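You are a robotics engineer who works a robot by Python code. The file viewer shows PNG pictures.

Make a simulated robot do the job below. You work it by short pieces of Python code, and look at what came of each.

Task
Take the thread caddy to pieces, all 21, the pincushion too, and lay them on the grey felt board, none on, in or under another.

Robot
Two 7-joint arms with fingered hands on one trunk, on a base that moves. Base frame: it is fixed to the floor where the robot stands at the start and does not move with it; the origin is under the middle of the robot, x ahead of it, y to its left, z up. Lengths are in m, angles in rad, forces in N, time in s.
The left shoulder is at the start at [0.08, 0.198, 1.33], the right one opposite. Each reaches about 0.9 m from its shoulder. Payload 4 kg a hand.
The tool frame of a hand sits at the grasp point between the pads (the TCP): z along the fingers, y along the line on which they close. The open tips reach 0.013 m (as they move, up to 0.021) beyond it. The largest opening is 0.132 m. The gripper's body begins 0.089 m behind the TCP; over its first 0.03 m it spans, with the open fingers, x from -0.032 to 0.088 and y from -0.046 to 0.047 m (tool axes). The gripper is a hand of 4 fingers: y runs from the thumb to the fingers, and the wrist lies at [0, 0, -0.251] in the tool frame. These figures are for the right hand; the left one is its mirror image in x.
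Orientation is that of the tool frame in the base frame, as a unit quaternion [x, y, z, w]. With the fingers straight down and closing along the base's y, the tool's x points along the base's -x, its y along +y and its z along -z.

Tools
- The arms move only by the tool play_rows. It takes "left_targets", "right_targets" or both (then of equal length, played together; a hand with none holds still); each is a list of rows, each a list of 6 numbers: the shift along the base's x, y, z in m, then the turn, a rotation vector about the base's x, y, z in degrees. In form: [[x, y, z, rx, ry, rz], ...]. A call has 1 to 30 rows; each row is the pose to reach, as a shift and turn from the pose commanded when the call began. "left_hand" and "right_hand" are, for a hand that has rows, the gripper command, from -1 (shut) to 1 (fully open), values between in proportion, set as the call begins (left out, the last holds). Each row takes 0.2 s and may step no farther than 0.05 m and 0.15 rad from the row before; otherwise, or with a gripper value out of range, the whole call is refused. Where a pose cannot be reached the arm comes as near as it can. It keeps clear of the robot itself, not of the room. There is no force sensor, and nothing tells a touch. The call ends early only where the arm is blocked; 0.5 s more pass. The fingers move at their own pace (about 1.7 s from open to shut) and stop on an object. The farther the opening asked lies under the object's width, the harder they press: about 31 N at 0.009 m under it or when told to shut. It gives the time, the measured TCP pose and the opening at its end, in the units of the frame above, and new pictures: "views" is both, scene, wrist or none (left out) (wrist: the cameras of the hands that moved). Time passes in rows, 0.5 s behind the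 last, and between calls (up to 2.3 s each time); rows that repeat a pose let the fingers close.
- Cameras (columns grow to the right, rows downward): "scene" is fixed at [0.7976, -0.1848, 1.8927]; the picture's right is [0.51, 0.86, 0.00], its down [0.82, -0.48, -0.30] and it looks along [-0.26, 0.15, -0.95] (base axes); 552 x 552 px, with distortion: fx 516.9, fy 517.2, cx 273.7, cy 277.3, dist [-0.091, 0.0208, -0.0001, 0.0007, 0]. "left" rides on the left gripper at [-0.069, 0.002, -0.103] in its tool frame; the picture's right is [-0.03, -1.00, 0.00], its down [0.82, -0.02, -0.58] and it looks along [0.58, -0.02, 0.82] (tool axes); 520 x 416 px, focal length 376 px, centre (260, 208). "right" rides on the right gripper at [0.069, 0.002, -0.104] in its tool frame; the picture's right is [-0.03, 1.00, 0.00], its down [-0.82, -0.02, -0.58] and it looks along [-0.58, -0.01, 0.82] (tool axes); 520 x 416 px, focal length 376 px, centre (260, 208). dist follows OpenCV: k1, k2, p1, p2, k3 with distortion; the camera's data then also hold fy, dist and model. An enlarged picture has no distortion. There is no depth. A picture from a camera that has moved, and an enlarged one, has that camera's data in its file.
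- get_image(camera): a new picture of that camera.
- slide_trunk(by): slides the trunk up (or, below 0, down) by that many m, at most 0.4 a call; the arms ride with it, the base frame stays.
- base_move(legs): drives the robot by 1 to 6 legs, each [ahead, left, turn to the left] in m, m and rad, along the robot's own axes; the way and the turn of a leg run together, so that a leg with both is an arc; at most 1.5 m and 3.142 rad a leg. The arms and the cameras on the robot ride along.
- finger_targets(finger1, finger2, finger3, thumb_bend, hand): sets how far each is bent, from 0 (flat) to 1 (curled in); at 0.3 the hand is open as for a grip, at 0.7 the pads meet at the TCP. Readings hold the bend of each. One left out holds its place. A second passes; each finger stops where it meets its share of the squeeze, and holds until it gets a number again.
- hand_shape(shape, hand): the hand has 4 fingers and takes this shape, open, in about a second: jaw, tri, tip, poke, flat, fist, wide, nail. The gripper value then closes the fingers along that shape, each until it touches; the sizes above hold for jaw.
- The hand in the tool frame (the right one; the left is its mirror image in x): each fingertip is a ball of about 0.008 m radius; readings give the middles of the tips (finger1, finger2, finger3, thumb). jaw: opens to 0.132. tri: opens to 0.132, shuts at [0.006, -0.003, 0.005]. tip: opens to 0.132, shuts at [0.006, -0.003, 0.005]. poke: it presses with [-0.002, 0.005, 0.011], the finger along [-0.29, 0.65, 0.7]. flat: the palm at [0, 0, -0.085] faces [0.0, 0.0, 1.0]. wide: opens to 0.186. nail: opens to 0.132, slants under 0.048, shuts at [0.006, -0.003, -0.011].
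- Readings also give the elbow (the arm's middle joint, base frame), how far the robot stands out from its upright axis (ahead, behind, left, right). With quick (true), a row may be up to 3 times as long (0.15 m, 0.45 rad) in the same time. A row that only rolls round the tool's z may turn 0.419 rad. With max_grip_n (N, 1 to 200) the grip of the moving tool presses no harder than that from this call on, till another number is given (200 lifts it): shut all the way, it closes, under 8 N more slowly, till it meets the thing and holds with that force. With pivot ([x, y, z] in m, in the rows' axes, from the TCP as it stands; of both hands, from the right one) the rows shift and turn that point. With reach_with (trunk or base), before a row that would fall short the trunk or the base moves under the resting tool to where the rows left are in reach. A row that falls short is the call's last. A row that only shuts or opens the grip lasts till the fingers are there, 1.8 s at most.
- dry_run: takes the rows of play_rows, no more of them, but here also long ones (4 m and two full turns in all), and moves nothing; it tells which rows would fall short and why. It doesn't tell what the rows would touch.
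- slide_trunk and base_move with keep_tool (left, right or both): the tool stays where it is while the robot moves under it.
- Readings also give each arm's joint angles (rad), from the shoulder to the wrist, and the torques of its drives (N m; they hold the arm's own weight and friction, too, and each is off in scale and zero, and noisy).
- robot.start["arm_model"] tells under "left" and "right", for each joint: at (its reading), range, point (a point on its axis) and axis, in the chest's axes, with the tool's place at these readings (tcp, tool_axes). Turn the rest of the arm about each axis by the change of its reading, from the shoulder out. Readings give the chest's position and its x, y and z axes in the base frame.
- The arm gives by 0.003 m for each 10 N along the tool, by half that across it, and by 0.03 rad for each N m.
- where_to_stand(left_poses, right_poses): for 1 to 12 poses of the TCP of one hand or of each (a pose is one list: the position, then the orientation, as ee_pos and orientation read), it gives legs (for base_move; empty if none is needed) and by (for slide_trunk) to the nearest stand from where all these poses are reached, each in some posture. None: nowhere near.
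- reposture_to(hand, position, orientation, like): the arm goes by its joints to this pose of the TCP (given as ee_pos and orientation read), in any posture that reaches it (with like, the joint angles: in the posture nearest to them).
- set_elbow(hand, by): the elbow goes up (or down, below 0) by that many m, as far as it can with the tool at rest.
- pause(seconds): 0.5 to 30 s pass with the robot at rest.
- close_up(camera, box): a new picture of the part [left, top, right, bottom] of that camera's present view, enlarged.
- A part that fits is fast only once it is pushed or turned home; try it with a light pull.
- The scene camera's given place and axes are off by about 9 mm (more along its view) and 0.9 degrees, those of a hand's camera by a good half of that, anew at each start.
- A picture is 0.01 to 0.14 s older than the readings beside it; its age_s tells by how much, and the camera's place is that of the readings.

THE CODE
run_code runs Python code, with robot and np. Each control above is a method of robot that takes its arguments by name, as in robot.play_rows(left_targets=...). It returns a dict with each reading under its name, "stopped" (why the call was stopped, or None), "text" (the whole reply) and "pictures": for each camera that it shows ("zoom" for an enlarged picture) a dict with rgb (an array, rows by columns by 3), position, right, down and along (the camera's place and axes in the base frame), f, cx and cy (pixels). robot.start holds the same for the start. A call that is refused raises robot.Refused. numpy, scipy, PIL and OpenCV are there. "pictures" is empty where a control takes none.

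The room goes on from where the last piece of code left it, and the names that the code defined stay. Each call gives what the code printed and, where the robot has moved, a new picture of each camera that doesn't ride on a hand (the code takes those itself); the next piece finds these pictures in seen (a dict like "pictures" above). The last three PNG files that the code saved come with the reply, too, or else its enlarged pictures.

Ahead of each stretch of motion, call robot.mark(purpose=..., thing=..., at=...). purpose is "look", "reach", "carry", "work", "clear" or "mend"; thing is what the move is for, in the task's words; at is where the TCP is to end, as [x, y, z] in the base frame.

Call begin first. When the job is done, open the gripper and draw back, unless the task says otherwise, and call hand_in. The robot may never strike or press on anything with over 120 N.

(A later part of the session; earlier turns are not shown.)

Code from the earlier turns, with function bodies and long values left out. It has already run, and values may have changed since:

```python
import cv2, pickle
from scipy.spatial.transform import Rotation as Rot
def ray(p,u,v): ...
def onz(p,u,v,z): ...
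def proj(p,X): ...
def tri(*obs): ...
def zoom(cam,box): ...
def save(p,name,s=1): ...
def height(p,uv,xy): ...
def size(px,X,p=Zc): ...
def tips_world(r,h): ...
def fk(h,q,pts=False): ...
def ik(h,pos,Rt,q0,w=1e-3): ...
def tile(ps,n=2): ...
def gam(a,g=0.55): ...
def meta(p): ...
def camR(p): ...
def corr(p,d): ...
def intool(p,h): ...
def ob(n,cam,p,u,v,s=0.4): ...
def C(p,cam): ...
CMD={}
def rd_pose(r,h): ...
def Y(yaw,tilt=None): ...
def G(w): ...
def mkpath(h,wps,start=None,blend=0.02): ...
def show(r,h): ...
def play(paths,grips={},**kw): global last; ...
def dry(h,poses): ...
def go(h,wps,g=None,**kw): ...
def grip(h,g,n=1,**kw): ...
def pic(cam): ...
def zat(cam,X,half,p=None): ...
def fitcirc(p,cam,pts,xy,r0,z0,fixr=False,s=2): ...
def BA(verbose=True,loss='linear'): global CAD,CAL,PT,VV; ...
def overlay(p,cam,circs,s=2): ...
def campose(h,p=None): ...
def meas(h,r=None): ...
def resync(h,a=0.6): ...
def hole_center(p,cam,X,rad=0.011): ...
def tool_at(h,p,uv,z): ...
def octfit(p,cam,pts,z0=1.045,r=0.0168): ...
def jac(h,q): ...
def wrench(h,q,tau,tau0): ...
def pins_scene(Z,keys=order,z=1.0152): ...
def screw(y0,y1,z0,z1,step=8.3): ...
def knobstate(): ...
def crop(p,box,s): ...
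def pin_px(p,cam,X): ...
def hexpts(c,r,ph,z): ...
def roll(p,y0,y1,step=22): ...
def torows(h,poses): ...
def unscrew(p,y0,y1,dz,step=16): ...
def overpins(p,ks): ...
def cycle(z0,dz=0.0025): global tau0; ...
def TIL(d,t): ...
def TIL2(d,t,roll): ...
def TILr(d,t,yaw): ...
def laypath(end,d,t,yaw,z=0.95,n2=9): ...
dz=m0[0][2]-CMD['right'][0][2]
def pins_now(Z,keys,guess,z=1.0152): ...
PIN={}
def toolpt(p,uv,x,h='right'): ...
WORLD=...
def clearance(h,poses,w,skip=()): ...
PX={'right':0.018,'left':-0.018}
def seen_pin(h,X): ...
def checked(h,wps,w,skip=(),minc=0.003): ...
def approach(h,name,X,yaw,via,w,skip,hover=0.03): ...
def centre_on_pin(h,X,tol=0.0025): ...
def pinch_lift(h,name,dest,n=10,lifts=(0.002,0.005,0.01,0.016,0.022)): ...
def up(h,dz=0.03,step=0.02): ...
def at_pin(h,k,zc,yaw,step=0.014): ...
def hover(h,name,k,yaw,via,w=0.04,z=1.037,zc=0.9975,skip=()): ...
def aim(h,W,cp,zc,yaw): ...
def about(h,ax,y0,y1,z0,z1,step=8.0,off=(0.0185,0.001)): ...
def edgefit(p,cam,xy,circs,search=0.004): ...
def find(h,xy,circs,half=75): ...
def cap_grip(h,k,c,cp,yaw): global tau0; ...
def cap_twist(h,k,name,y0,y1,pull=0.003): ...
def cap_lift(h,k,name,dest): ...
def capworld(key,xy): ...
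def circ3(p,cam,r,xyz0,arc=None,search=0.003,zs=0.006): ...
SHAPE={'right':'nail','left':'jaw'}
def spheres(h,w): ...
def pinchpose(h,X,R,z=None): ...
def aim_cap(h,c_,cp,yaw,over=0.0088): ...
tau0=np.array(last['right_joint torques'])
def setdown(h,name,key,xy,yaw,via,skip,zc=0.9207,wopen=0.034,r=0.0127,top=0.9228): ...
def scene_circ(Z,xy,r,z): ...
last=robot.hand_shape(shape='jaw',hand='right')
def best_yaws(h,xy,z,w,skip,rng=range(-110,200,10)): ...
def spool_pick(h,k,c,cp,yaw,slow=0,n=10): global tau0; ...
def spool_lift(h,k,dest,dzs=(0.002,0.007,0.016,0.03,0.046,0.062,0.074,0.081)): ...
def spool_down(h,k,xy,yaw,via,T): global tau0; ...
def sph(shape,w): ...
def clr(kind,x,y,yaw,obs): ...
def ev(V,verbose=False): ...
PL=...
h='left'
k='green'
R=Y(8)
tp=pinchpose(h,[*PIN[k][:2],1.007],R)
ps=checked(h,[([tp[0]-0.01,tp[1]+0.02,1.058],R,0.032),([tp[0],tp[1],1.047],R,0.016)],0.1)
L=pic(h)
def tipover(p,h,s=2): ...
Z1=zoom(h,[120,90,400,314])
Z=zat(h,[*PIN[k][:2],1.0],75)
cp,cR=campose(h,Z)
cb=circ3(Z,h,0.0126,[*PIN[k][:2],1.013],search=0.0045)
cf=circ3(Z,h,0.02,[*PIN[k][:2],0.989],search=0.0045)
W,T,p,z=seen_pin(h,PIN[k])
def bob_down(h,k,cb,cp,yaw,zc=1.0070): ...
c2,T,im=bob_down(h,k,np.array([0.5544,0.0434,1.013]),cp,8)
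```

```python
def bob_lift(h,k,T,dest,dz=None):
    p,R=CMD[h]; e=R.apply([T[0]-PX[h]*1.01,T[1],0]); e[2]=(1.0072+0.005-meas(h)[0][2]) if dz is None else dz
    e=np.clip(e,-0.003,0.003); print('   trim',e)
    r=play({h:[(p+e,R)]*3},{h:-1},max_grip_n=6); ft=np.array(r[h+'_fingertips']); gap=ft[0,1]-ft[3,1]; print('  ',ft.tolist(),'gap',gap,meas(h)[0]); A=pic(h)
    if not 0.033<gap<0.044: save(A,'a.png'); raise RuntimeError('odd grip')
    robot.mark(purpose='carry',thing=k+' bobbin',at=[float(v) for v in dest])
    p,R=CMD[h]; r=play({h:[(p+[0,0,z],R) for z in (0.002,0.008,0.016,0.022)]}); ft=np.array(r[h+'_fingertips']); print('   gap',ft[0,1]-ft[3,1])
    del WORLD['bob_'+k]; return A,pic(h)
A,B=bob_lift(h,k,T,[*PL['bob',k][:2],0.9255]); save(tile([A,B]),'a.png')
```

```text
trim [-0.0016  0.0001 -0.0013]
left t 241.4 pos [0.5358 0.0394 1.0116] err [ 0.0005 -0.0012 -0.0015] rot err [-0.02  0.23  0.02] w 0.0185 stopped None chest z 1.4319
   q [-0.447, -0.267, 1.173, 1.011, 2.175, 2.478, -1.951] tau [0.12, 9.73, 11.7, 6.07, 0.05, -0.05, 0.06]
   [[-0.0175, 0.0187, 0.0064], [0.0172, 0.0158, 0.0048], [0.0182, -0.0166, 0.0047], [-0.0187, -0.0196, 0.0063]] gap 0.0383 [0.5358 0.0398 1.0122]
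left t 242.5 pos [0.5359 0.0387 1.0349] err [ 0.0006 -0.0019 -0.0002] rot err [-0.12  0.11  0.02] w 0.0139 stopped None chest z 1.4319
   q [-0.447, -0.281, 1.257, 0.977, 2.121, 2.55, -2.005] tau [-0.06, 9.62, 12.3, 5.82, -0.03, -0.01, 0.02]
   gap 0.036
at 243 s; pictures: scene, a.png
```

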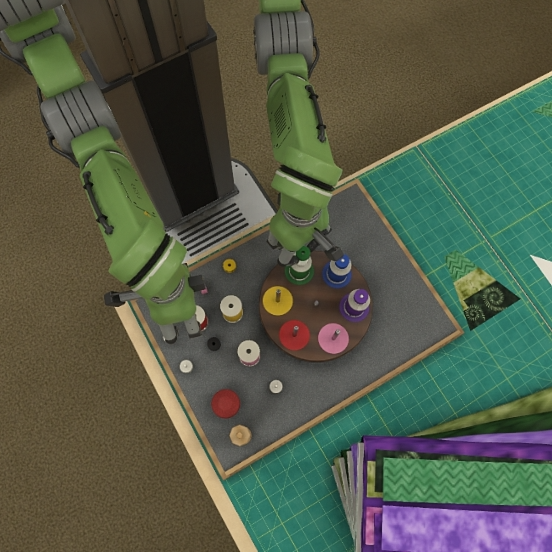

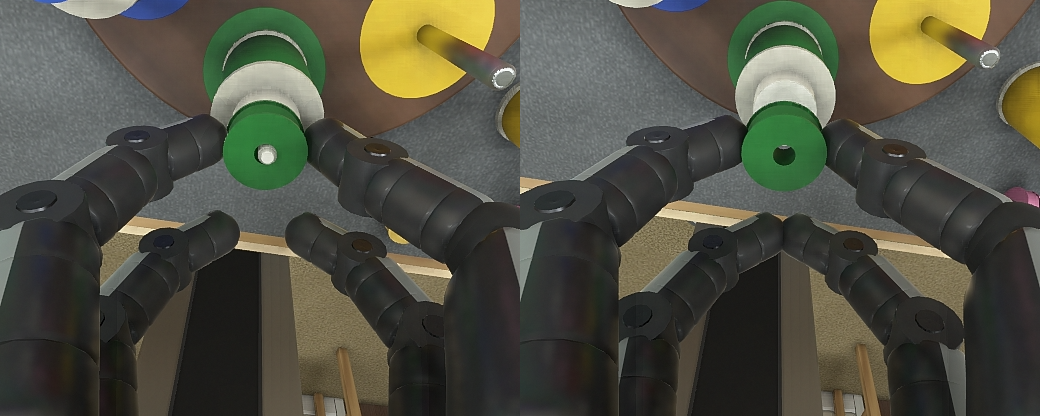

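```python
CMD[h][0]=CMD[h][0]+[0.0002,-0.0008,-0.0010]
x,y,yw=PL['bob',k]; tp=pinchpose(h,[x,y,0.92],Y(yw))
A,B=setdown(h,'green bobbin','bob_green',(x,y),yw,[([tp[0]+0.012,tp[1]-0.010,1.03],Y(yw+2),0.035)],['peg_green','pin_green'],zc=0.9206)
save(tile([A,B]),'a.png')
```

```text
open clearance (0.0098, 'frameN', 0)
   rows 8 clearance (0.01, 'frameN', 7)
left t 244.4 pos [0.4777 0.091  0.925 ] err [-0.0003 -0.001  -0.0006] rot err [ 0.23 -0.    0.11] w 0.0139 stopped None chest z 1.4319
   q [-0.384, -0.52, 1.028, 1.25, 2.367, 2.192, -1.958] tau [0.1, 5.81, 10.66, 6.56, 0.07, -0.09, 0.08]
   [0.4778 0.0918 0.9257] gap 0.036
left t 245.9 pos [0.4775 0.0911 0.9253] err [-0.0005 -0.0009 -0.0003] rot err [ 0.23 -0.    0.11] w 0.0358 stopped None chest z 1.4319
   q [-0.384, -0.52, 1.028, 1.25, 2.367, 2.192, -1.958] tau [-0.18, 6.14, 10.65, 6.42, 0.05, -0.04, 0.01]
   [[-0.0179, 0.0271, 0.0044], [0.018, 0.0248, 0.005], [0.0176, -0.0245, 0.0048], [-0.0179, -0.0254, 0.0057]]
at 246 s; pictures: scene, a.png
```

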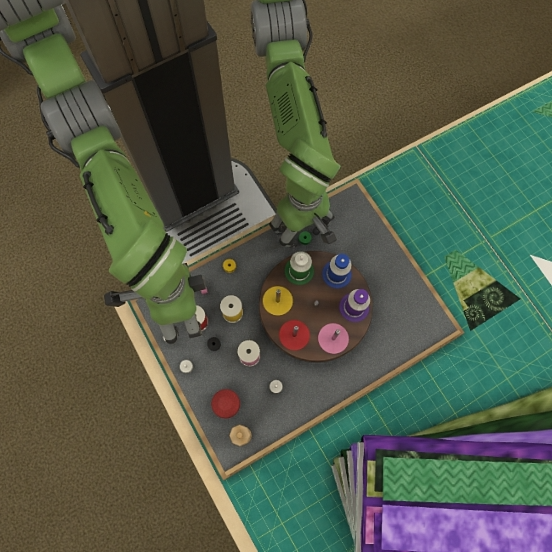

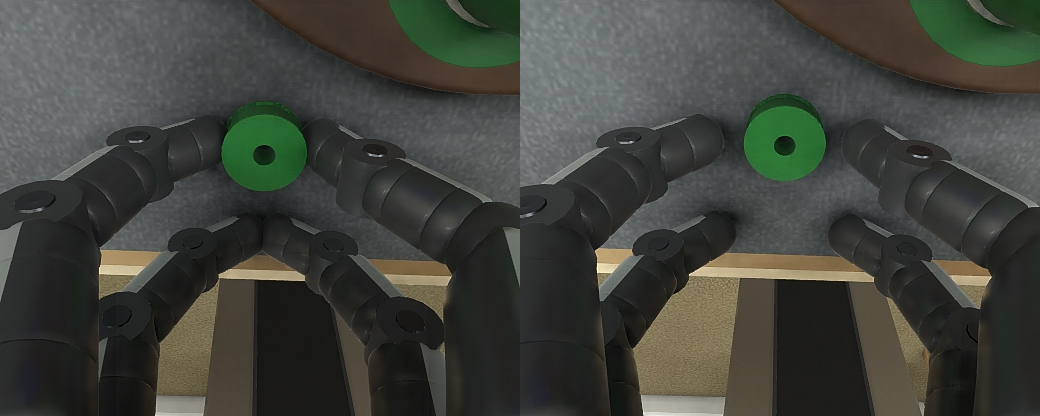

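```python
for q in ('green','blue','purple'):
    PIN[q][:2]+=[0.002,0.002]
    for n in ('spool_','peg_','pin_','bob_'):
        if n+q in WORLD: WORLD[n+q]=(PIN[q][0],PIN[q][1],*WORLD[n+q][2:])
def bob_hover(h,k,yaw,via,skip):
    R=Y(yaw); tp=pinchpose(h,[*PIN[k][:2],1.007],R); robot.mark(purpose='reach',thing=k+' bobbin',at=[float(v) for v in tp])
    ps=checked(h,via+[([tp[0],tp[1],1.044],R,0.035)],0.044,skip); play({h:ps},{h:G(0.04)})
    Z=zat(h,[*PIN[k][:2],1.0],75); cp,cR=campose(h,Z)
    cb=circ3(Z,h,0.0126,[*PIN[k][:2],1.013],search=0.0045,zs=0.002); cf=circ3(Z,h,0.02,[*PIN[k][:2],0.989],search=0.0045,zs=0.002)
    pc=C(Z,h); o=pc['position']; cb2=o+(cb-o)*(1.0135-o[2])/(cb[2]-o[2]); print('   bobbin top',cb,cb2,'flange',cf,'cam tcp',cp)
    return cb2,cp,overlay(Z,h,[(*cb,0.0126),(*cf,0.02)],1)
k='blue'; p=CMD[h][0]
cb,cp,im=bob_hover(h,k,45,up(h,0.03,0.02)+[([p[0]+0.015,p[1]+0.005,1.035],Y(18),0.04)],['L_bob_green'])
save(tile([im,pic(h)]),'a.png')
```

```text
rows 9 clearance (0.0125, 'base', 0)
left t 248.2 pos [0.5843 0.0911 1.0453] err [-0.0001  0.0008  0.0013] rot err [0.   0.   0.18] w 0.0406 stopped None chest z 1.4319
   q [-0.295, -0.113, 1.131, 0.97, 2.053, 2.632, -1.578] tau [0.65, 11.31, 11.78, 5.99, 0.07, -0.08, 0.07]
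   bobbin top [0.5971 0.1041 1.0148] [0.5968 0.1037 1.0135] flange [0.5968 0.1038 0.9902] cam tcp [0.5847 0.0918 1.0458]
at 248 s; pictures: scene, a.png
```

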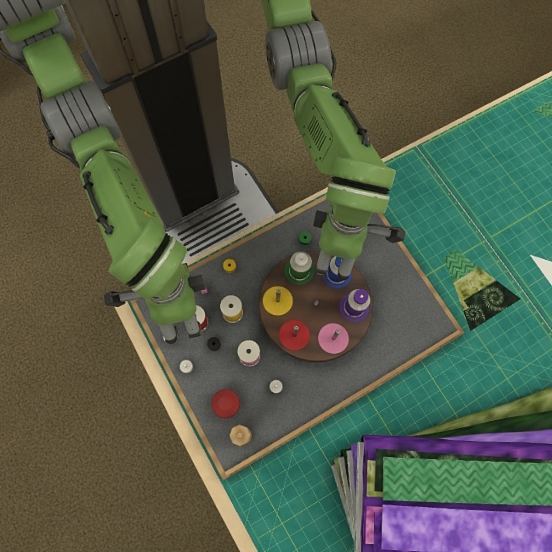

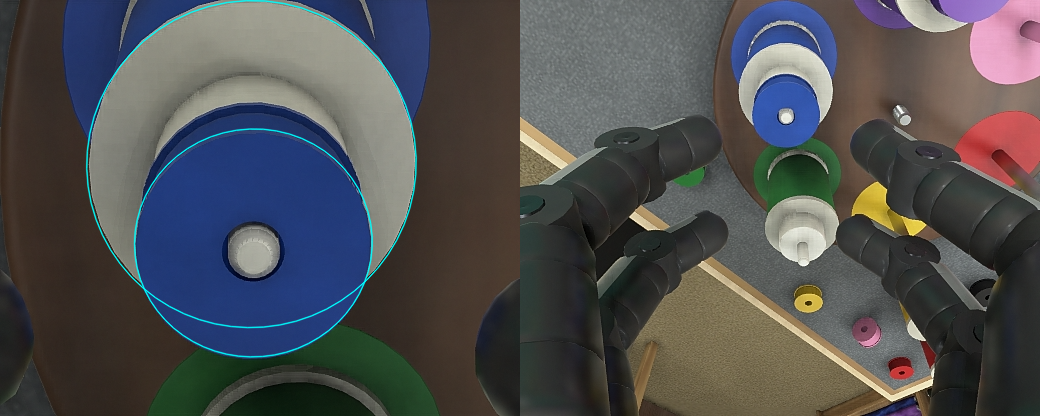

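```python
c2,T,im=bob_down(h,k,cb,cp,45,zc=1.0076)
if abs(T[0]-PX[h])>0.003 or abs(T[1])>0.003 or abs(T[2])>0.003: save(im,'a.png'); raise RuntimeError('look')
dz=0.5*(1.0122-meas(h)[0][2])+0.5*(-T[2]-0.0014); print(dz)
A,B=bob_lift(h,k,T,[*PL['bob',k][:2],0.9255],dz); save(tile([im,A,B,B]),'a.png')
```

```text
rows 4 clearance (0.0171, 'spool_green', 3)
left t 249.3 pos [0.5839 0.0891 1.0117] err [ 0.0002 -0.0003  0.0006] rot err [0.   0.   0.18] w 0.0406 stopped None chest z 1.4319
   q [-0.297, -0.094, 0.99, 1.042, 2.147, 2.515, -1.484] tau [0.06, 11.26, 12.43, 6.17, 0.11, -0.12, 0.05]
   meas [0.5839 0.0899 1.0116] bobbin top [0.5973 0.103  1.0147] in tool [-0.0182 -0.0007 -0.0033]
Traceback (most recent call last):
  File "code122", line 2, in <module>
    if abs(T[0]-PX[h])>0.003 or abs(T[1])>0.003 or abs(T[2])>0.003: save(im,'a.png'); raise RuntimeError('look')
                                                                                      ^^^^^^^^^^^^^^^^^^^^^^^^^^
RuntimeError: look
at 249 s; pictures: scene, a.png
```

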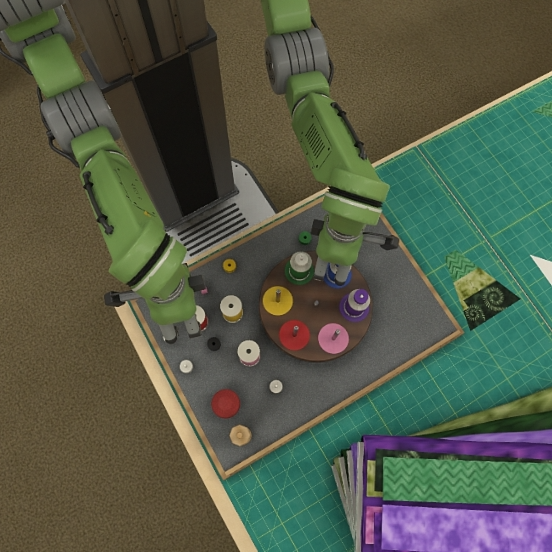

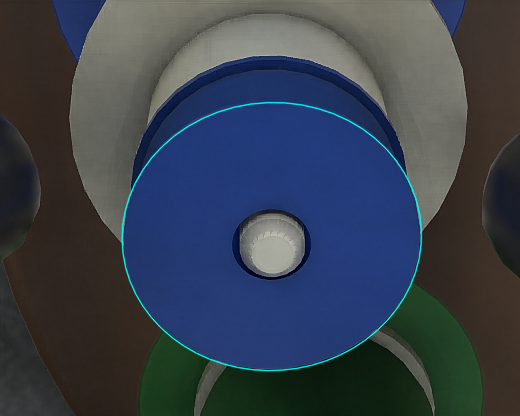

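```python
A,B=bob_lift(h,k,T,[*PL['bob',k][:2],0.9255],0.0015); save(tile([A,B]),'a.png')
```

```text
trim [ 0.0005 -0.0005  0.0015]
left t 250.4 pos [0.5834 0.0894 1.0123] err [-0.0008  0.0005 -0.0003] rot err [0.   0.   0.18] w 0.0209 stopped None chest z 1.4319
   q [-0.297, -0.094, 0.997, 1.04, 2.142, 2.52, -1.485] tau [0.06, 11.37, 11.46, 6.05, 0.04, -0.13, 0.06]
   [[-0.0172, 0.0202, 0.0057], [0.0179, 0.0178, 0.0062], [0.0184, -0.0186, 0.0049], [-0.0182, -0.0191, 0.005]] gap 0.0393 [0.5841 0.0898 1.013 ]
left t 251.7 pos [0.5848 0.0891 1.0348] err [0.0006 0.0002 0.0002] rot err [0.   0.   0.18] w 0.0125 stopped None chest z 1.4319
   q [-0.297, -0.108, 1.082, 1.0, 2.08, 2.597, -1.546] tau [-0.33, 11.9, 12.12, 5.53, -0.09, 0.02, 0.01]
   gap 0.035699999999999996
at 252 s; pictures: scene, a.png
```

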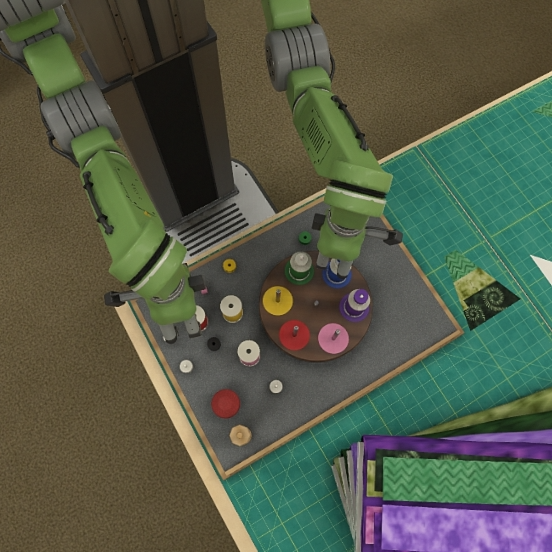

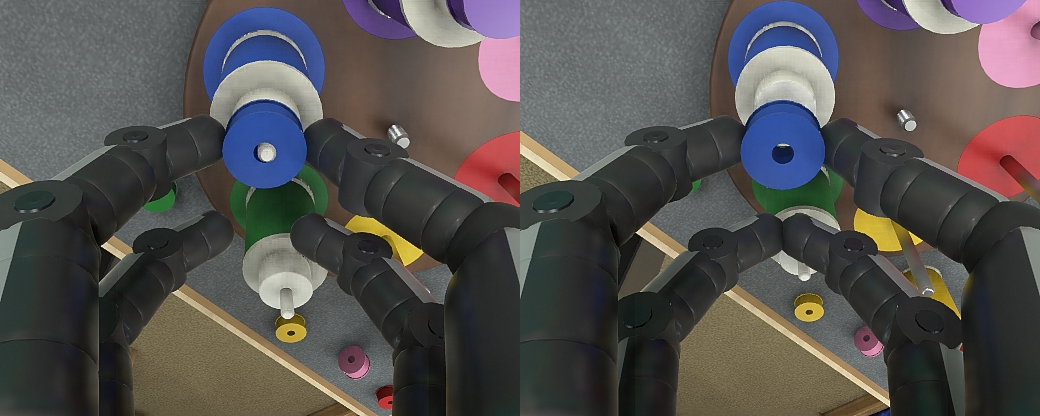

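```python
x,y,yw=PL['bob',k]; tp=pinchpose(h,[x,y,0.92],Y(yw))
A,B=setdown(h,'blue bobbin','bob_blue',(x,y),yw,[([tp[0]+0.010,tp[1]-0.025,1.032],Y(yw),0.035)],['peg_blue','pin_blue'],zc=0.9206)
save(tile([A,B]),'a.png')
print([(y,clearance(h,[(pinchpose(h,[*PIN['purple'][:2],1.007],Y(y)),Y(y))],0.044,['bob_purple','peg_purple','pin_purple','spool_purple'])[0]) for y in range(0,130,10)])
```

```text
open clearance (0.0112, 'frameL', 0)
   rows 8 clearance (0.0154, 'frameL', 7)
left t 253.5 pos [0.5452 0.1965 0.9261] err [ 0.0002 -0.0001  0.0005] rot err [ 0.05 -0.1   0.31] w 0.0125 stopped None chest z 1.4319
   q [-0.056, -0.284, 0.846, 1.227, 2.34, 2.236, -1.471] tau [-0.41, 7.45, 9.96, 5.7, 0.09, 0.01, 0.05]
   [0.5451 0.197  0.9258] gap 0.0357
left t 255.0 pos [0.5448 0.196  0.9264] err [-0.0002 -0.0006  0.0008] rot err [0.1  0.05 0.31] w 0.0409 stopped None chest z 1.4319
   q [-0.058, -0.286, 0.846, 1.227, 2.34, 2.238, -1.471] tau [0.46, 7.93, 10.03, 5.36, -0.14, -0.04, 0.0]
   [[-0.0179, 0.0351, 0.005], [0.0182, 0.0243, 0.0049], [0.0178, -0.0255, 0.0049], [-0.0194, -0.0291, 0.0051]]
[(0, 0.0209), (10, 0.0155), (20, 0.0098), (30, 0.0063), (40, 0.0042), (50, 0.0038), (60, 0.0094), (70, 0.0128), (80, 0.015), (90, 0.0152), (100, 0.0174), (110, 0.0217), (120, 0.0273)]
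at 255 s; pictures: scene, a.png
```

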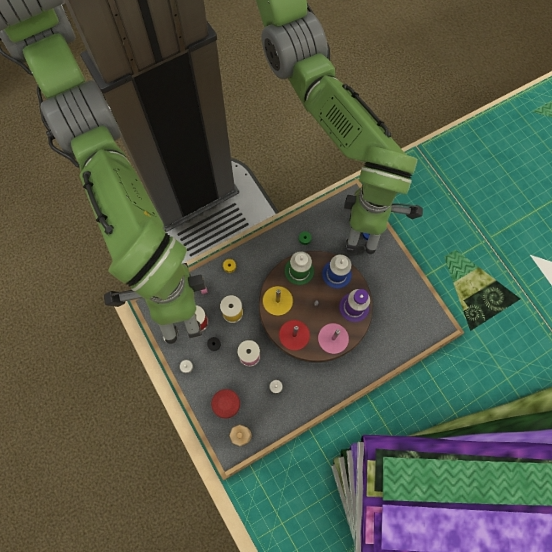

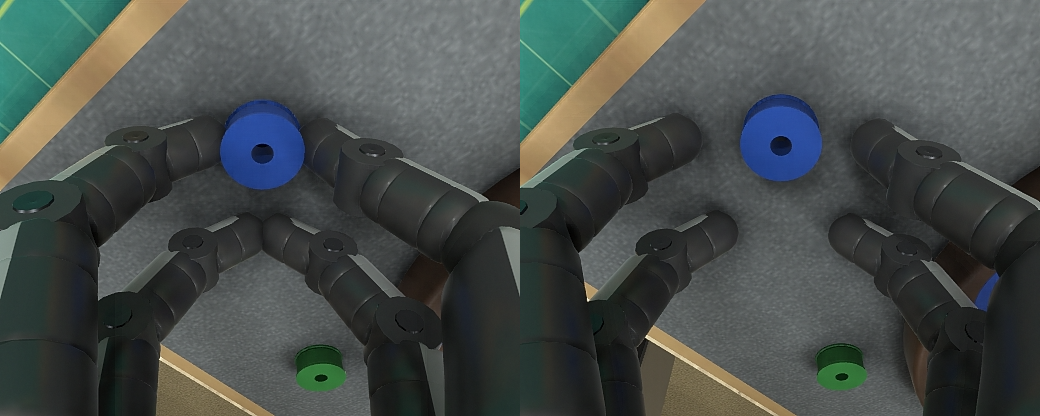

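```python
k='purple'; p=CMD[h][0]
cb,cp,im0=bob_hover(h,k,75,up(h,0.03,0.02)+[([p[0]+0.06,p[1]-0.03,1.04],Y(62),0.04)],['L_bob_blue'])
if np.hypot(*(cb[:2]-PIN[k][:2]))>0.004: save(im0,'a.png'); raise RuntimeError('look')
c2,T,im=bob_down(h,k,cb,cp,75,zc=1.0078)
save(tile([im0,im]),'a.png')
```

```text
rows 9 clearance (0.013, 'spool_blue', 2)
left t 257.4 pos [0.665  0.0782 1.0435] err [-0.0008 -0.0001 -0.0005] rot err [0.43 0.19 0.05] w 0.0398 stopped None chest z 1.4309
   q [-0.272, 0.34, 0.716, 0.876, 2.14, 2.517, -0.986] tau [0.21, 15.88, 11.87, 6.08, 0.01, -0.09, 0.06]
   bobbin top [0.6711 0.0959 1.0151] [0.671  0.0952 1.0135] flange [0.671  0.0954 0.9905] cam tcp [0.6671 0.0797 1.0445]
   rows 4 clearance (0.0134, 'rod_pink', 3)
left t 258.6 pos [0.6635 0.0759 1.0124] err [-0.0015 -0.0006 -0.0004] rot err [0.36 0.28 0.05] w 0.0398 stopped None chest z 1.4309
   q [-0.278, 0.351, 0.613, 0.915, 2.227, 2.402, -0.895] tau [-0.35, 16.48, 12.16, 6.18, 0.09, -0.1, 0.08]
   meas [0.6648 0.0765 1.0125] bobbin top [0.6711 0.0951 1.0134] in tool [-0.0187 -0.0003 -0.0008]
at 259 s; pictures: scene, a.png
```

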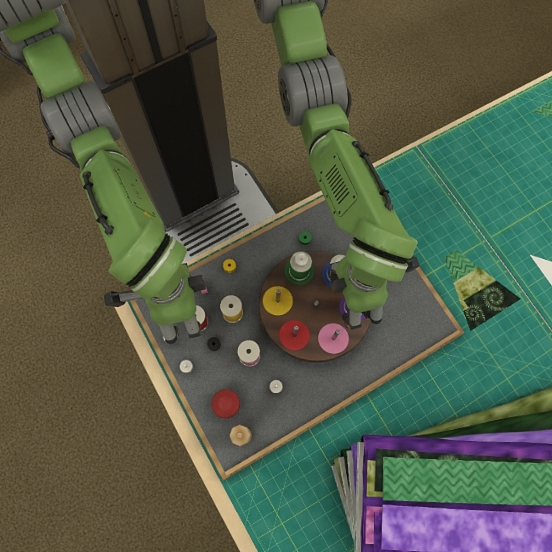

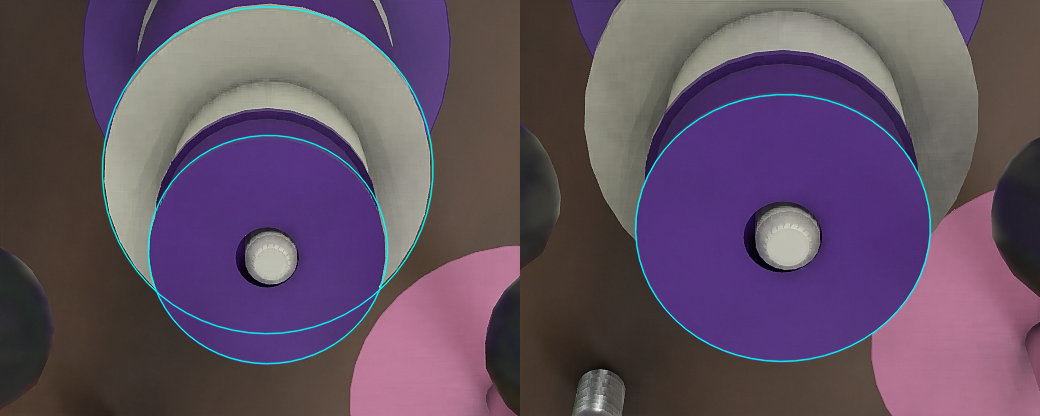

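```python
A,B=bob_lift(h,k,T,[*PL['bob',k][:2],0.9255],-0.0005); save(tile([A,B]),'a.png')
```

```text
trim [ 0.0004  0.0004 -0.0005]
left t 260.3 pos [0.665  0.077  1.0116] err [-0.0004  0.0001 -0.0007] rot err [0.34 0.12 0.05] w 0.015 stopped None chest z 1.4309
   q [-0.276, 0.353, 0.609, 0.913, 2.231, 2.396, -0.894] tau [0.15, 16.04, 12.11, 6.2, 0.05, -0.11, 0.01]
   [[-0.0183, 0.0186, 0.0047], [0.0172, 0.007, 0.0061], [0.0173, -0.0074, 0.0058], [-0.0183, -0.0207, 0.0051]] gap 0.0393 [0.6656 0.0777 1.0119]
left t 261.5 pos [0.6654 0.0767 1.0342] err [ 0.     -0.0002 -0.0001] rot err [0.34 0.12 0.05] w 0.0154 stopped None chest z 1.4309
   q [-0.276, 0.344, 0.681, 0.895, 2.169, 2.478, -0.955] tau [-0.01, 16.35, 12.03, 5.76, 0.0, 0.03, 0.01]
   gap 0.036000000000000004
at 262 s; pictures: scene, a.png
```

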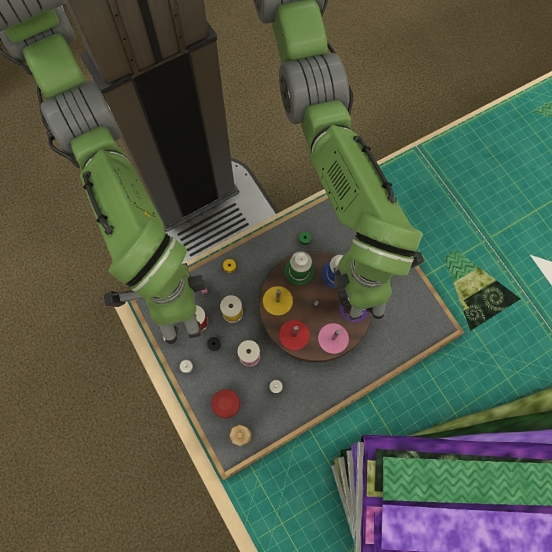

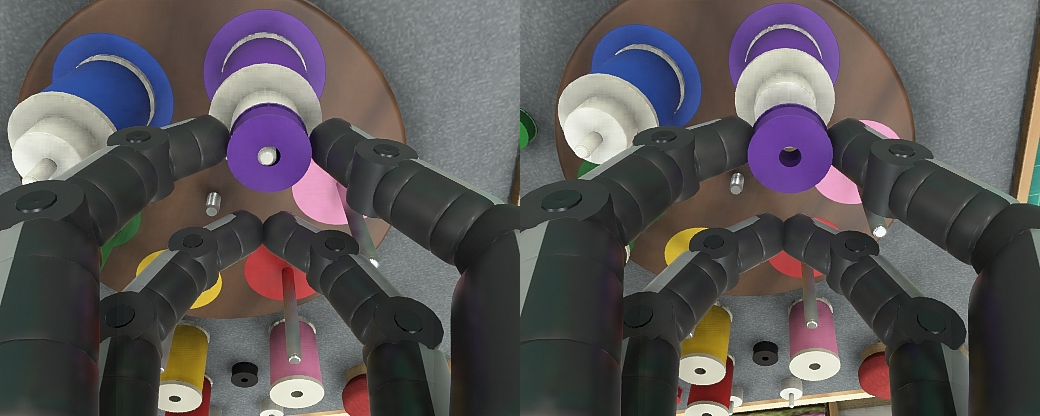

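```python
x,y,yw=PL['bob',k]; tp=pinchpose(h,[x,y,0.92],Y(yw))
A,B=setdown(h,'purple bobbin','bob_purple',(x,y),yw,[([tp[0]-0.010,tp[1]-0.028,1.035],Y(yw+4),0.035)],[],zc=0.9206)
save(tile([A,B]),'a.png')
SHAPE[h]='nail'
print([(y,clearance(h,[(pinchpose(h,[*PIN['purple'][:2],0.998],Y(y)),Y(y))],0.031,['peg_purple','pin_purple','spool_purple'])[:2]) for y in range(-20,150,10)])
SHAPE[h]='jaw'
```

```text
open clearance (0.0108, 'frameL', 0)
   rows 9 clearance (0.0134, 'pin_purple', 1)
left t 263.6 pos [0.704  0.1981 0.925 ] err [-0.0007 -0.0005 -0.0006] rot err [ 0.14  0.21 -0.08] w 0.0154 stopped None chest z 1.4317
   q [-0.035, 0.504, 0.358, 0.747, 2.494, 1.969, -1.152] tau [0.35, 16.6, 11.98, 6.18, -0.06, -0.02, 0.03]
   [0.7043 0.1987 0.9257] gap 0.036
left t 265.1 pos [0.7049 0.1987 0.9269] err [0.0002 0.0001 0.0013] rot err [ 0.2   0.11 -0.08] w 0.0367 stopped None chest z 1.4317
   q [-0.035, 0.501, 0.361, 0.75, 2.492, 1.97, -1.152] tau [0.23, 16.17, 11.09, 5.63, 0.04, 0.05, -0.01]
   [[-0.0168, 0.0253, 0.005], [0.0174, 0.0243, 0.0043], [0.0186, -0.0254, 0.0054], [-0.0189, -0.0281, 0.0047]]
[(-20, (0.0094, 'spool_blue')), (-10, (0.0146, 'spool_blue')), (0, (0.0137, 'spool_blue')), (10, (0.0088, 'spool_blue')), (20, (0.0055, 'spool_blue')), (30, (-0.0001, 'peg_blue')), (40, (-0.0055, 'peg_blue')), (50, (-0.0053, 'peg_blue')), (60, (0.0004, 'peg_blue')), (70, (0.0048, 'rod_pink')), (80, (0.0064, 'peg_blue')), (90, (0.0066, 'peg_blue')), (100, (0.0094, 'spool_blue')), (110, (0.0133, 'spool_blue')), (120, (0.0187, 'spool_blue')), (130, (0.0222, 'rod_pink')), (140, (0.0155, 'rod_pink'))]
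at 265 s; pictures: scene, a.png
```

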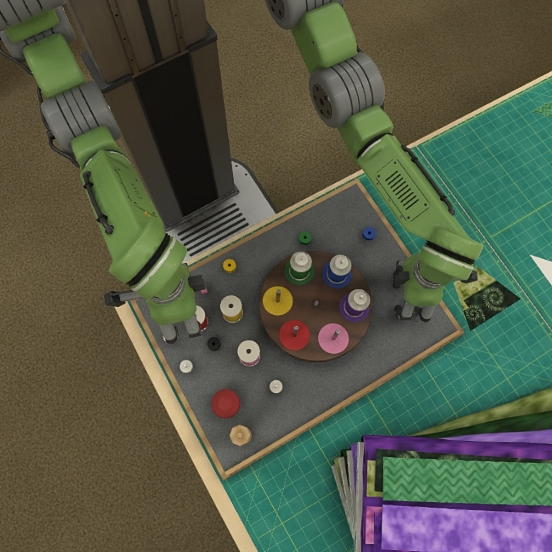

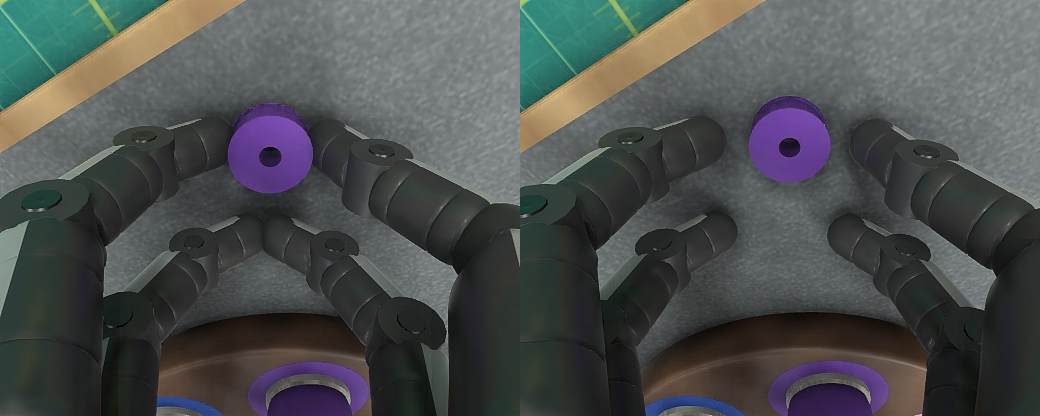

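```python
p,R=CMD[h]
robot.mark(purpose='clear',thing='purple bobbin',at=[float(v) for v in p+[-0.004,-0.008,0.09]])
ps=checked(h,up(h,0.03,0.02)+[(p+[-0.004,-0.008,0.09],Y(68),0.04)],0.04,['L_bob_purple']); play({h:ps})
print('open here',clearance(h,[tuple(CMD[h])],0.132))
k='purple'; R=Y(112); SHAPE[h]='nail'; tp=pinchpose(h,[*PIN[k][:2],0.998],R)
robot.mark(purpose='reach',thing='purple spool cap',at=[float(v) for v in tp])
last=robot.hand_shape(shape='nail',hand='left'); print(last[h+'_fingertips'])
p=CMD[h][0]
ps=checked(h,[([p[0]-0.012,p[1]-0.04,1.042],Y(85),0.03),([tp[0],tp[1],1.036],R,0.03)],0.1); play({h:ps},{h:G(0.029)})
print(last[h+'_fingertips'])
Z=zat(h,[*PIN[k][:2],1.0],75); cp,cR=campose(h,Z); c_=circ3(Z,h,0.0118,[*PIN[k][:2],1.002]); cf=circ3(Z,h,0.02,[*PIN[k][:2],0.989],zs=0.004)
print('collar',c_,'flange',cf,'cam tcp',cp,'meas',meas(h)[0])
save(tile([overlay(Z,h,[(*c_,0.0118),(*cf,0.02)],1),pic(h)]),'a.png')
```

```text
rows 5 clearance (0.015, 'frameL', 0)
left t 266.6 pos [0.6995 0.1903 1.015 ] err [-0.0012 -0.0003 -0.0006] rot err [-0.09 -0.06  0.08] w 0.0351 stopped None chest z 1.4317
   q [-0.049, 0.415, 0.604, 0.82, 2.283, 2.33, -1.194] tau [0.2, 17.61, 12.24, 6.01, 0.12, 0.04, 0.06]
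open here (0.0766, 'spool_blue', 0)
[[-0.018, 0.0718, 0.0062], [0.0182, 0.0729, 0.006], [0.018, -0.073, 0.0062], [-0.0189, -0.0729, 0.006]]
   rows 7 clearance (0.0193, 'pin_blue', 5)
left t 269.5 pos [0.6754 0.0789 1.0358] err [-0.0018 -0.0001 -0.0002] rot err [ 0.38  0.16 -0.08] w 0.0329 stopped None chest z 1.4317
   q [-0.267, 0.436, 0.538, 0.955, 2.147, 2.505, -0.34] tau [0.4, 16.34, 12.26, 6.03, 0.08, -0.04, 0.01]
[[-0.0175, 0.0237, -0.0108], [0.0177, 0.0235, -0.0115], [0.0176, -0.0229, -0.0105], [-0.0194, -0.0265, -0.0102]]
collar [0.6712 0.0947 1.0005] flange [0.6709 0.095  0.9888] cam tcp [0.6775 0.0803 1.0357] meas [0.6765 0.0796 1.0358]
at 269 s; pictures: scene, a.png
```

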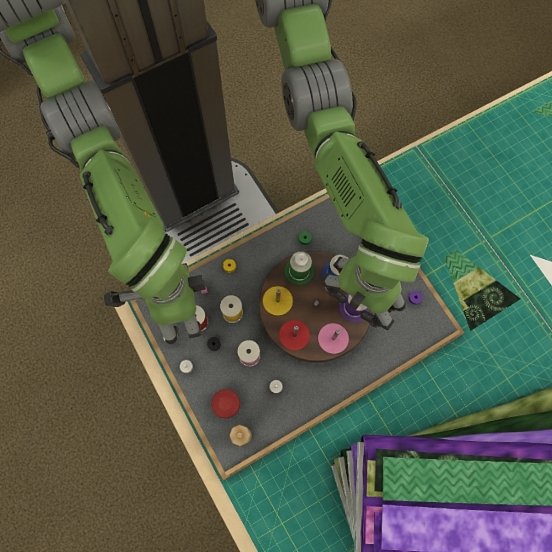

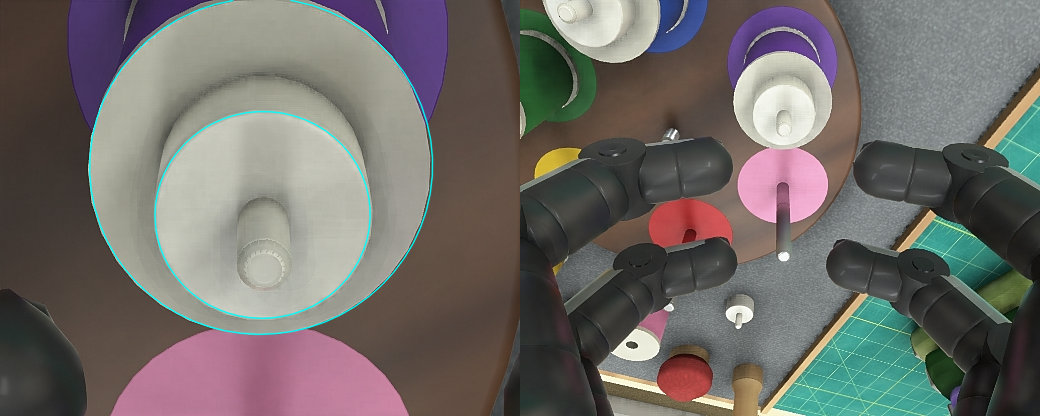

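```python
def cap_down(h,k,c_,cf,cp,yaw):
    global tau0
    c=np.r_[(c_[:2]+cf[:2])/2,0.4*c_[2]+0.6*(cf[2]+0.0132)]; tp=aim_cap(h,c,cp,yaw); R=Y(yaw)
    ps=checked(h,[(tp+[0,0,0.009],R,0.018),(tp,R,0.008)],0.031,['spool_'+k,'peg_'+k,'pin_'+k],minc=0.003)
    play({h:ps}); tau0=np.array(last[h+'_joint torques']); print('  ',last[h+'_fingertips'])
    Z=zat(h,[*c[:2],0.998],85); cp,cR=campose(h,Z); c2=circ3(Z,h,0.0118,[*c[:2],1.002],zs=0.004); f2=circ3(Z,h,0.02,[*c[:2],0.989],zs=0.004)
    Tc,Tf=cR.inv().apply(c2-cp),cR.inv().apply(f2-cp); print('   collar',c2,'flange',f2,'in tool',Tc,Tf,'meas',meas(h)[0])
    return Tc,Tf,overlay(Z,h,[(*c2,0.0118),(*f2,0.02)],1)
Tc,Tf,im=cap_down(h,k,c_,cf,cp,112)
save(tile([im,pic(h)]),'a.png',1.3)
```

```text
rows 5 clearance (0.015, 'spool_blue', 4)
left t 270.9 pos [0.6768 0.0772 0.9868] err [-0.0006  0.0003  0.0005] rot err [ 0.25 -0.03  0.43] w 0.0287 stopped None chest z 1.4317
   q [-0.269, 0.463, 0.386, 0.977, 2.297, 2.3, -0.185] tau [-0.29, 15.67, 11.61, 5.87, -0.01, 0.05, 0.01]
   [[-0.0184, 0.0222, -0.0107], [0.0181, 0.0217, -0.0108], [0.0172, -0.0224, -0.0108], [-0.0189, -0.0224, -0.0107]]
   collar [0.671  0.0941 1.0012] flange [0.6705 0.0944 0.9892] in tool [-0.018  -0.0001 -0.0143] [-0.0185  0.0003 -0.0024] meas [0.6773 0.0773 0.9868]
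at 271 s; pictures: scene, a.png
```

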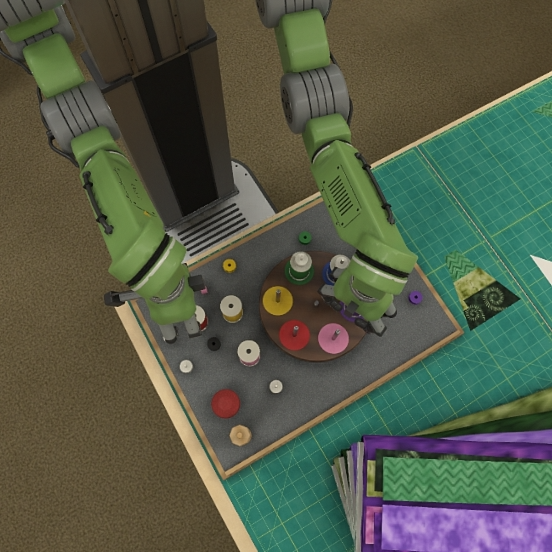

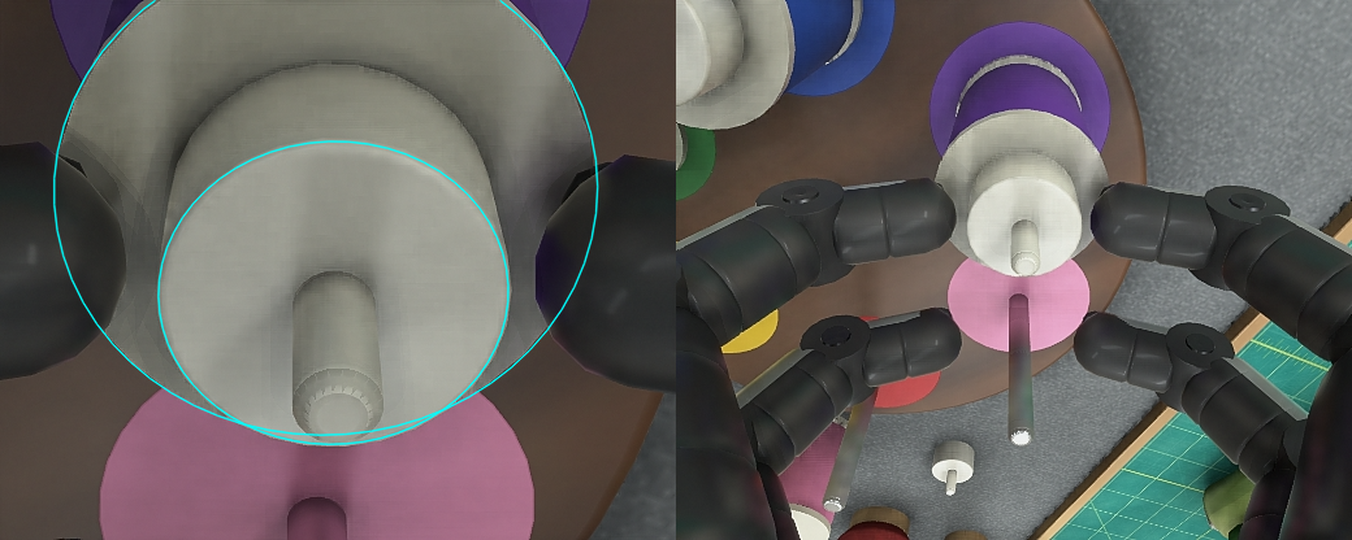

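```python
r=grip(h,-1,2,max_grip_n=20); ft=np.array(r[h+'_fingertips']); gap=ft[0,1]-ft[3,1]; print(ft.tolist(),gap); tau0=np.array(last[h+'_joint torques']); A=zoom(h,[160,50,370,218])
if not 0.029<gap<0.042: save(A,'a.png'); raise RuntimeError('odd')
p,R=CMD[h]; robot.mark(purpose='work',thing='purple spool cap',at=[float(v) for v in p+[0,0,0.005]])
r=play({h:[(p+[0,0,z],R) for z in (0.0012,0.0025,0.0038,0.005)]}); ft=np.array(r[h+'_fingertips']); print(ft.tolist(),ft[0,1]-ft[3,1],meas(h)[0])
print('wrench',wrench(h,last[h+'_joint angles'],last[h+'_joint torques'],tau0))
B=zoom(h,[160,50,370,218]); save(tile([A,B]),'a.png',1.3)
```

```text
left t 271.8 pos [0.6765 0.0771 0.9866] err [-0.0009  0.0002  0.0003] rot err [ 0.25 -0.03  0.43] w 0.017 stopped None chest z 1.4317
   q [-0.269, 0.461, 0.386, 0.979, 2.297, 2.302, -0.185] tau [0.5, 16.56, 11.06, 5.57, 0.09, -0.12, 0.05]
[[-0.0174, 0.0191, -0.0108], [0.0185, 0.0118, -0.011], [0.0177, -0.0119, -0.0108], [-0.0193, -0.0201, -0.0109]] 0.0392
left t 272.8 pos [0.6777 0.0773 0.9879] err [ 0.0003  0.0004 -0.0034] rot err [-0.   -0.    0.27] w 0.0068 stopped None chest z 1.4313
   q [-0.269, 0.454, 0.394, 0.984, 2.292, 2.313, -0.192] tau [-0.75, 19.17, 14.73, 8.07, 0.28, 0.35, 0.0]
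[[-0.0176, 0.017, -0.0107], [0.0179, 0.0047, -0.0122], [0.0175, -0.0052, -0.012], [-0.0188, -0.0165, -0.0099]] 0.0335 [0.6774 0.0779 0.9888]
wrench [-3.35 -0.49  8.92  0.11 -0.12 -0.07]
at 273 s; pictures: scene, a.png
```

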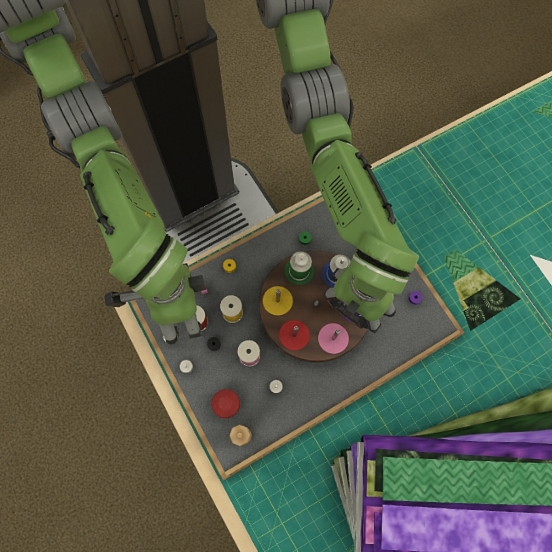

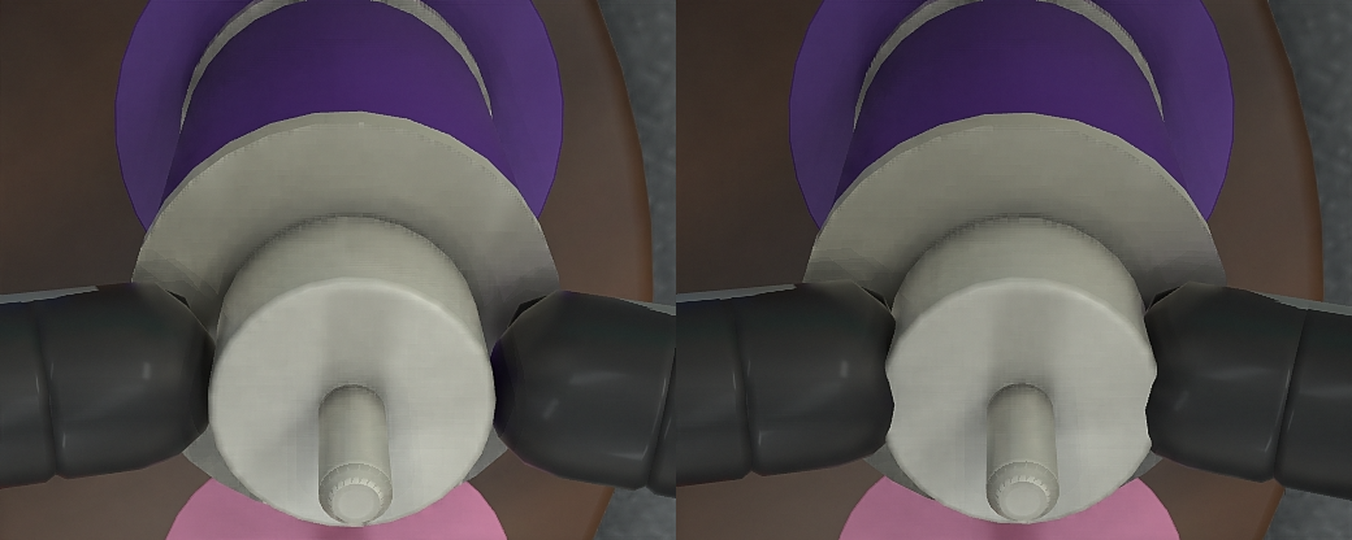

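```python
p,R=CMD[h]; off=(-0.0183,0.0002); ax=(p+R.apply([*off,0]))[:2]
print([(y,clearance(h,[(pinchpose(h,[*PIN[k][:2],0.999],Y(y)),Y(y))],0.018,['peg_'+k,'pin_'+k,'spool_'+k])[0]) for y in range(60,230,10)])
def twist(h,k,y0,y1,dz=0.0,step=7):
    p,R=CMD[h]; ft=np.array(last[h+'_fingertips']); off=np.r_[(ft[0,:2]+ft[3,:2])/2*0.4+0.6*np.array([PX[h]*1.015,0]),0]; ax=p+R.apply(off)
    n=int(np.ceil(abs(y1-y0)/step)); ps=[]
    for i in range(1,n+1):
        Rq=Rot.from_euler('z',(y1-y0)*i/n,degrees=True)*R; ps.append((ax-Rq.apply(off)+[0,0,dz*i/n],Rq))
    cl=clearance(h,ps,0.018,['spool_'+k,'peg_'+k,'pin_'+k]); t=dry(h,ps); print('   clearance',cl)
    if cl[0]<0.002 or 'every row' not in t: raise RuntimeError(str(cl)+t)
    r=play({h:ps}); ft=np.array(r[h+'_fingertips']); print('  ',ft.tolist(),'gap',round(ft[0,1]-ft[3,1],4),meas(h)[0],'cmd z',CMD[h][0][2])
    print('   wrench',wrench(h,last[h+'_joint angles'],last[h+'_joint torques'],tau0))
    return zoom(h,[160,50,370,218])
B2=twist(h,k,112,137); save(tile([B,B2]),'a.png',1.3)
```

```text
[(60, 0.0068), (70, 0.008), (80, 0.0118), (90, 0.0123), (100, 0.014), (110, 0.0171), (120, 0.0215), (130, 0.0213), (140, 0.0149), (150, 0.0094), (160, 0.0078), (170, 0.0109), (180, 0.0174), (190, 0.0239), (200, 0.0222), (210, 0.0228), (220, 0.0254)]
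   clearance (0.016, 'rod_pink', 3)
left t 274.2 pos [0.684  0.082  0.9917] err [0.0001 0.0006 0.0004] rot err [0.04 0.11 0.18] w 0.0073 stopped None chest z 1.4316
   q [-0.257, 0.503, 0.337, 0.998, 2.285, 2.321, 0.223] tau [0.19, 17.15, 11.32, 5.72, 0.23, 0.11, 0.02]
   [[-0.0176, 0.017, -0.0107], [0.0179, 0.0047, -0.0122], [0.0175, -0.0052, -0.012], [-0.0189, -0.0155, -0.0107]] gap 0.0325 [0.6837 0.0823 0.9917] cmd z 0.9912589421510306
   wrench [-1.04 -0.3   1.49  0.    0.02 -0.03]
at 274 s; pictures: scene, a.png
```

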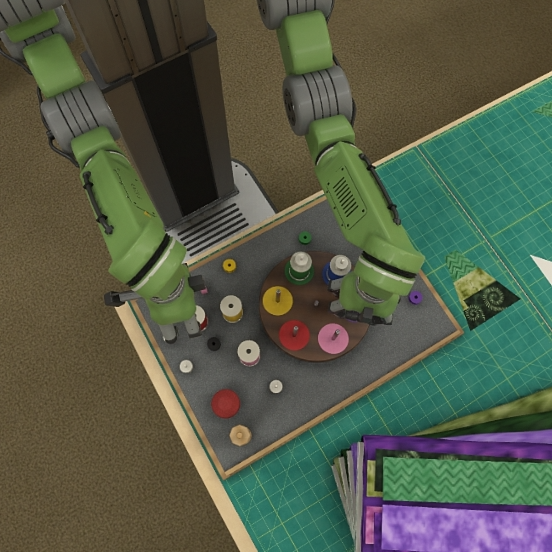

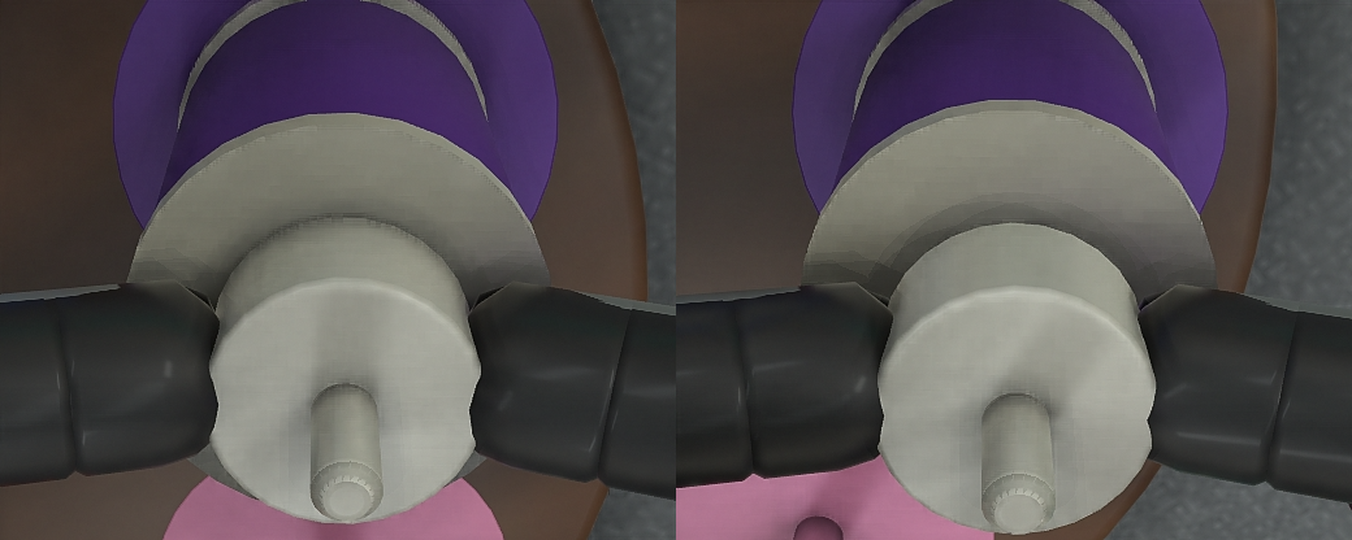

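```python
x,y,yw=PL['cap',k]
A=cap_lift(h,k,'purple spool cap',[x,y,0.91])
Z=zoom(h,[160,50,370,218]); cp,cR=campose(h,Z); c2=circ3(Z,h,0.0118,cp+cR.apply([-0.018,0,-0.015]),zs=0.004); Tc=cR.inv().apply(c2-cp); print(Tc)
save(tile([A,overlay(Z,h,[(*c2,0.0118)],1)]),'a.png',1.2)
```

```text
left t 275.8 pos [0.6836 0.0828 1.0192] err [-0.0003  0.0014 -0.0011] rot err [0.04 0.11 0.18] w 0.0075 stopped None chest z 1.4316
   q [-0.257, 0.489, 0.415, 0.997, 2.201, 2.44, 0.14] tau [0.18, 17.43, 11.96, 5.97, 0.04, -0.05, -0.01]
   gap 0.033600000000000005
[-0.0172  0.0004 -0.0141]
at 276 s; pictures: scene, a.png
```

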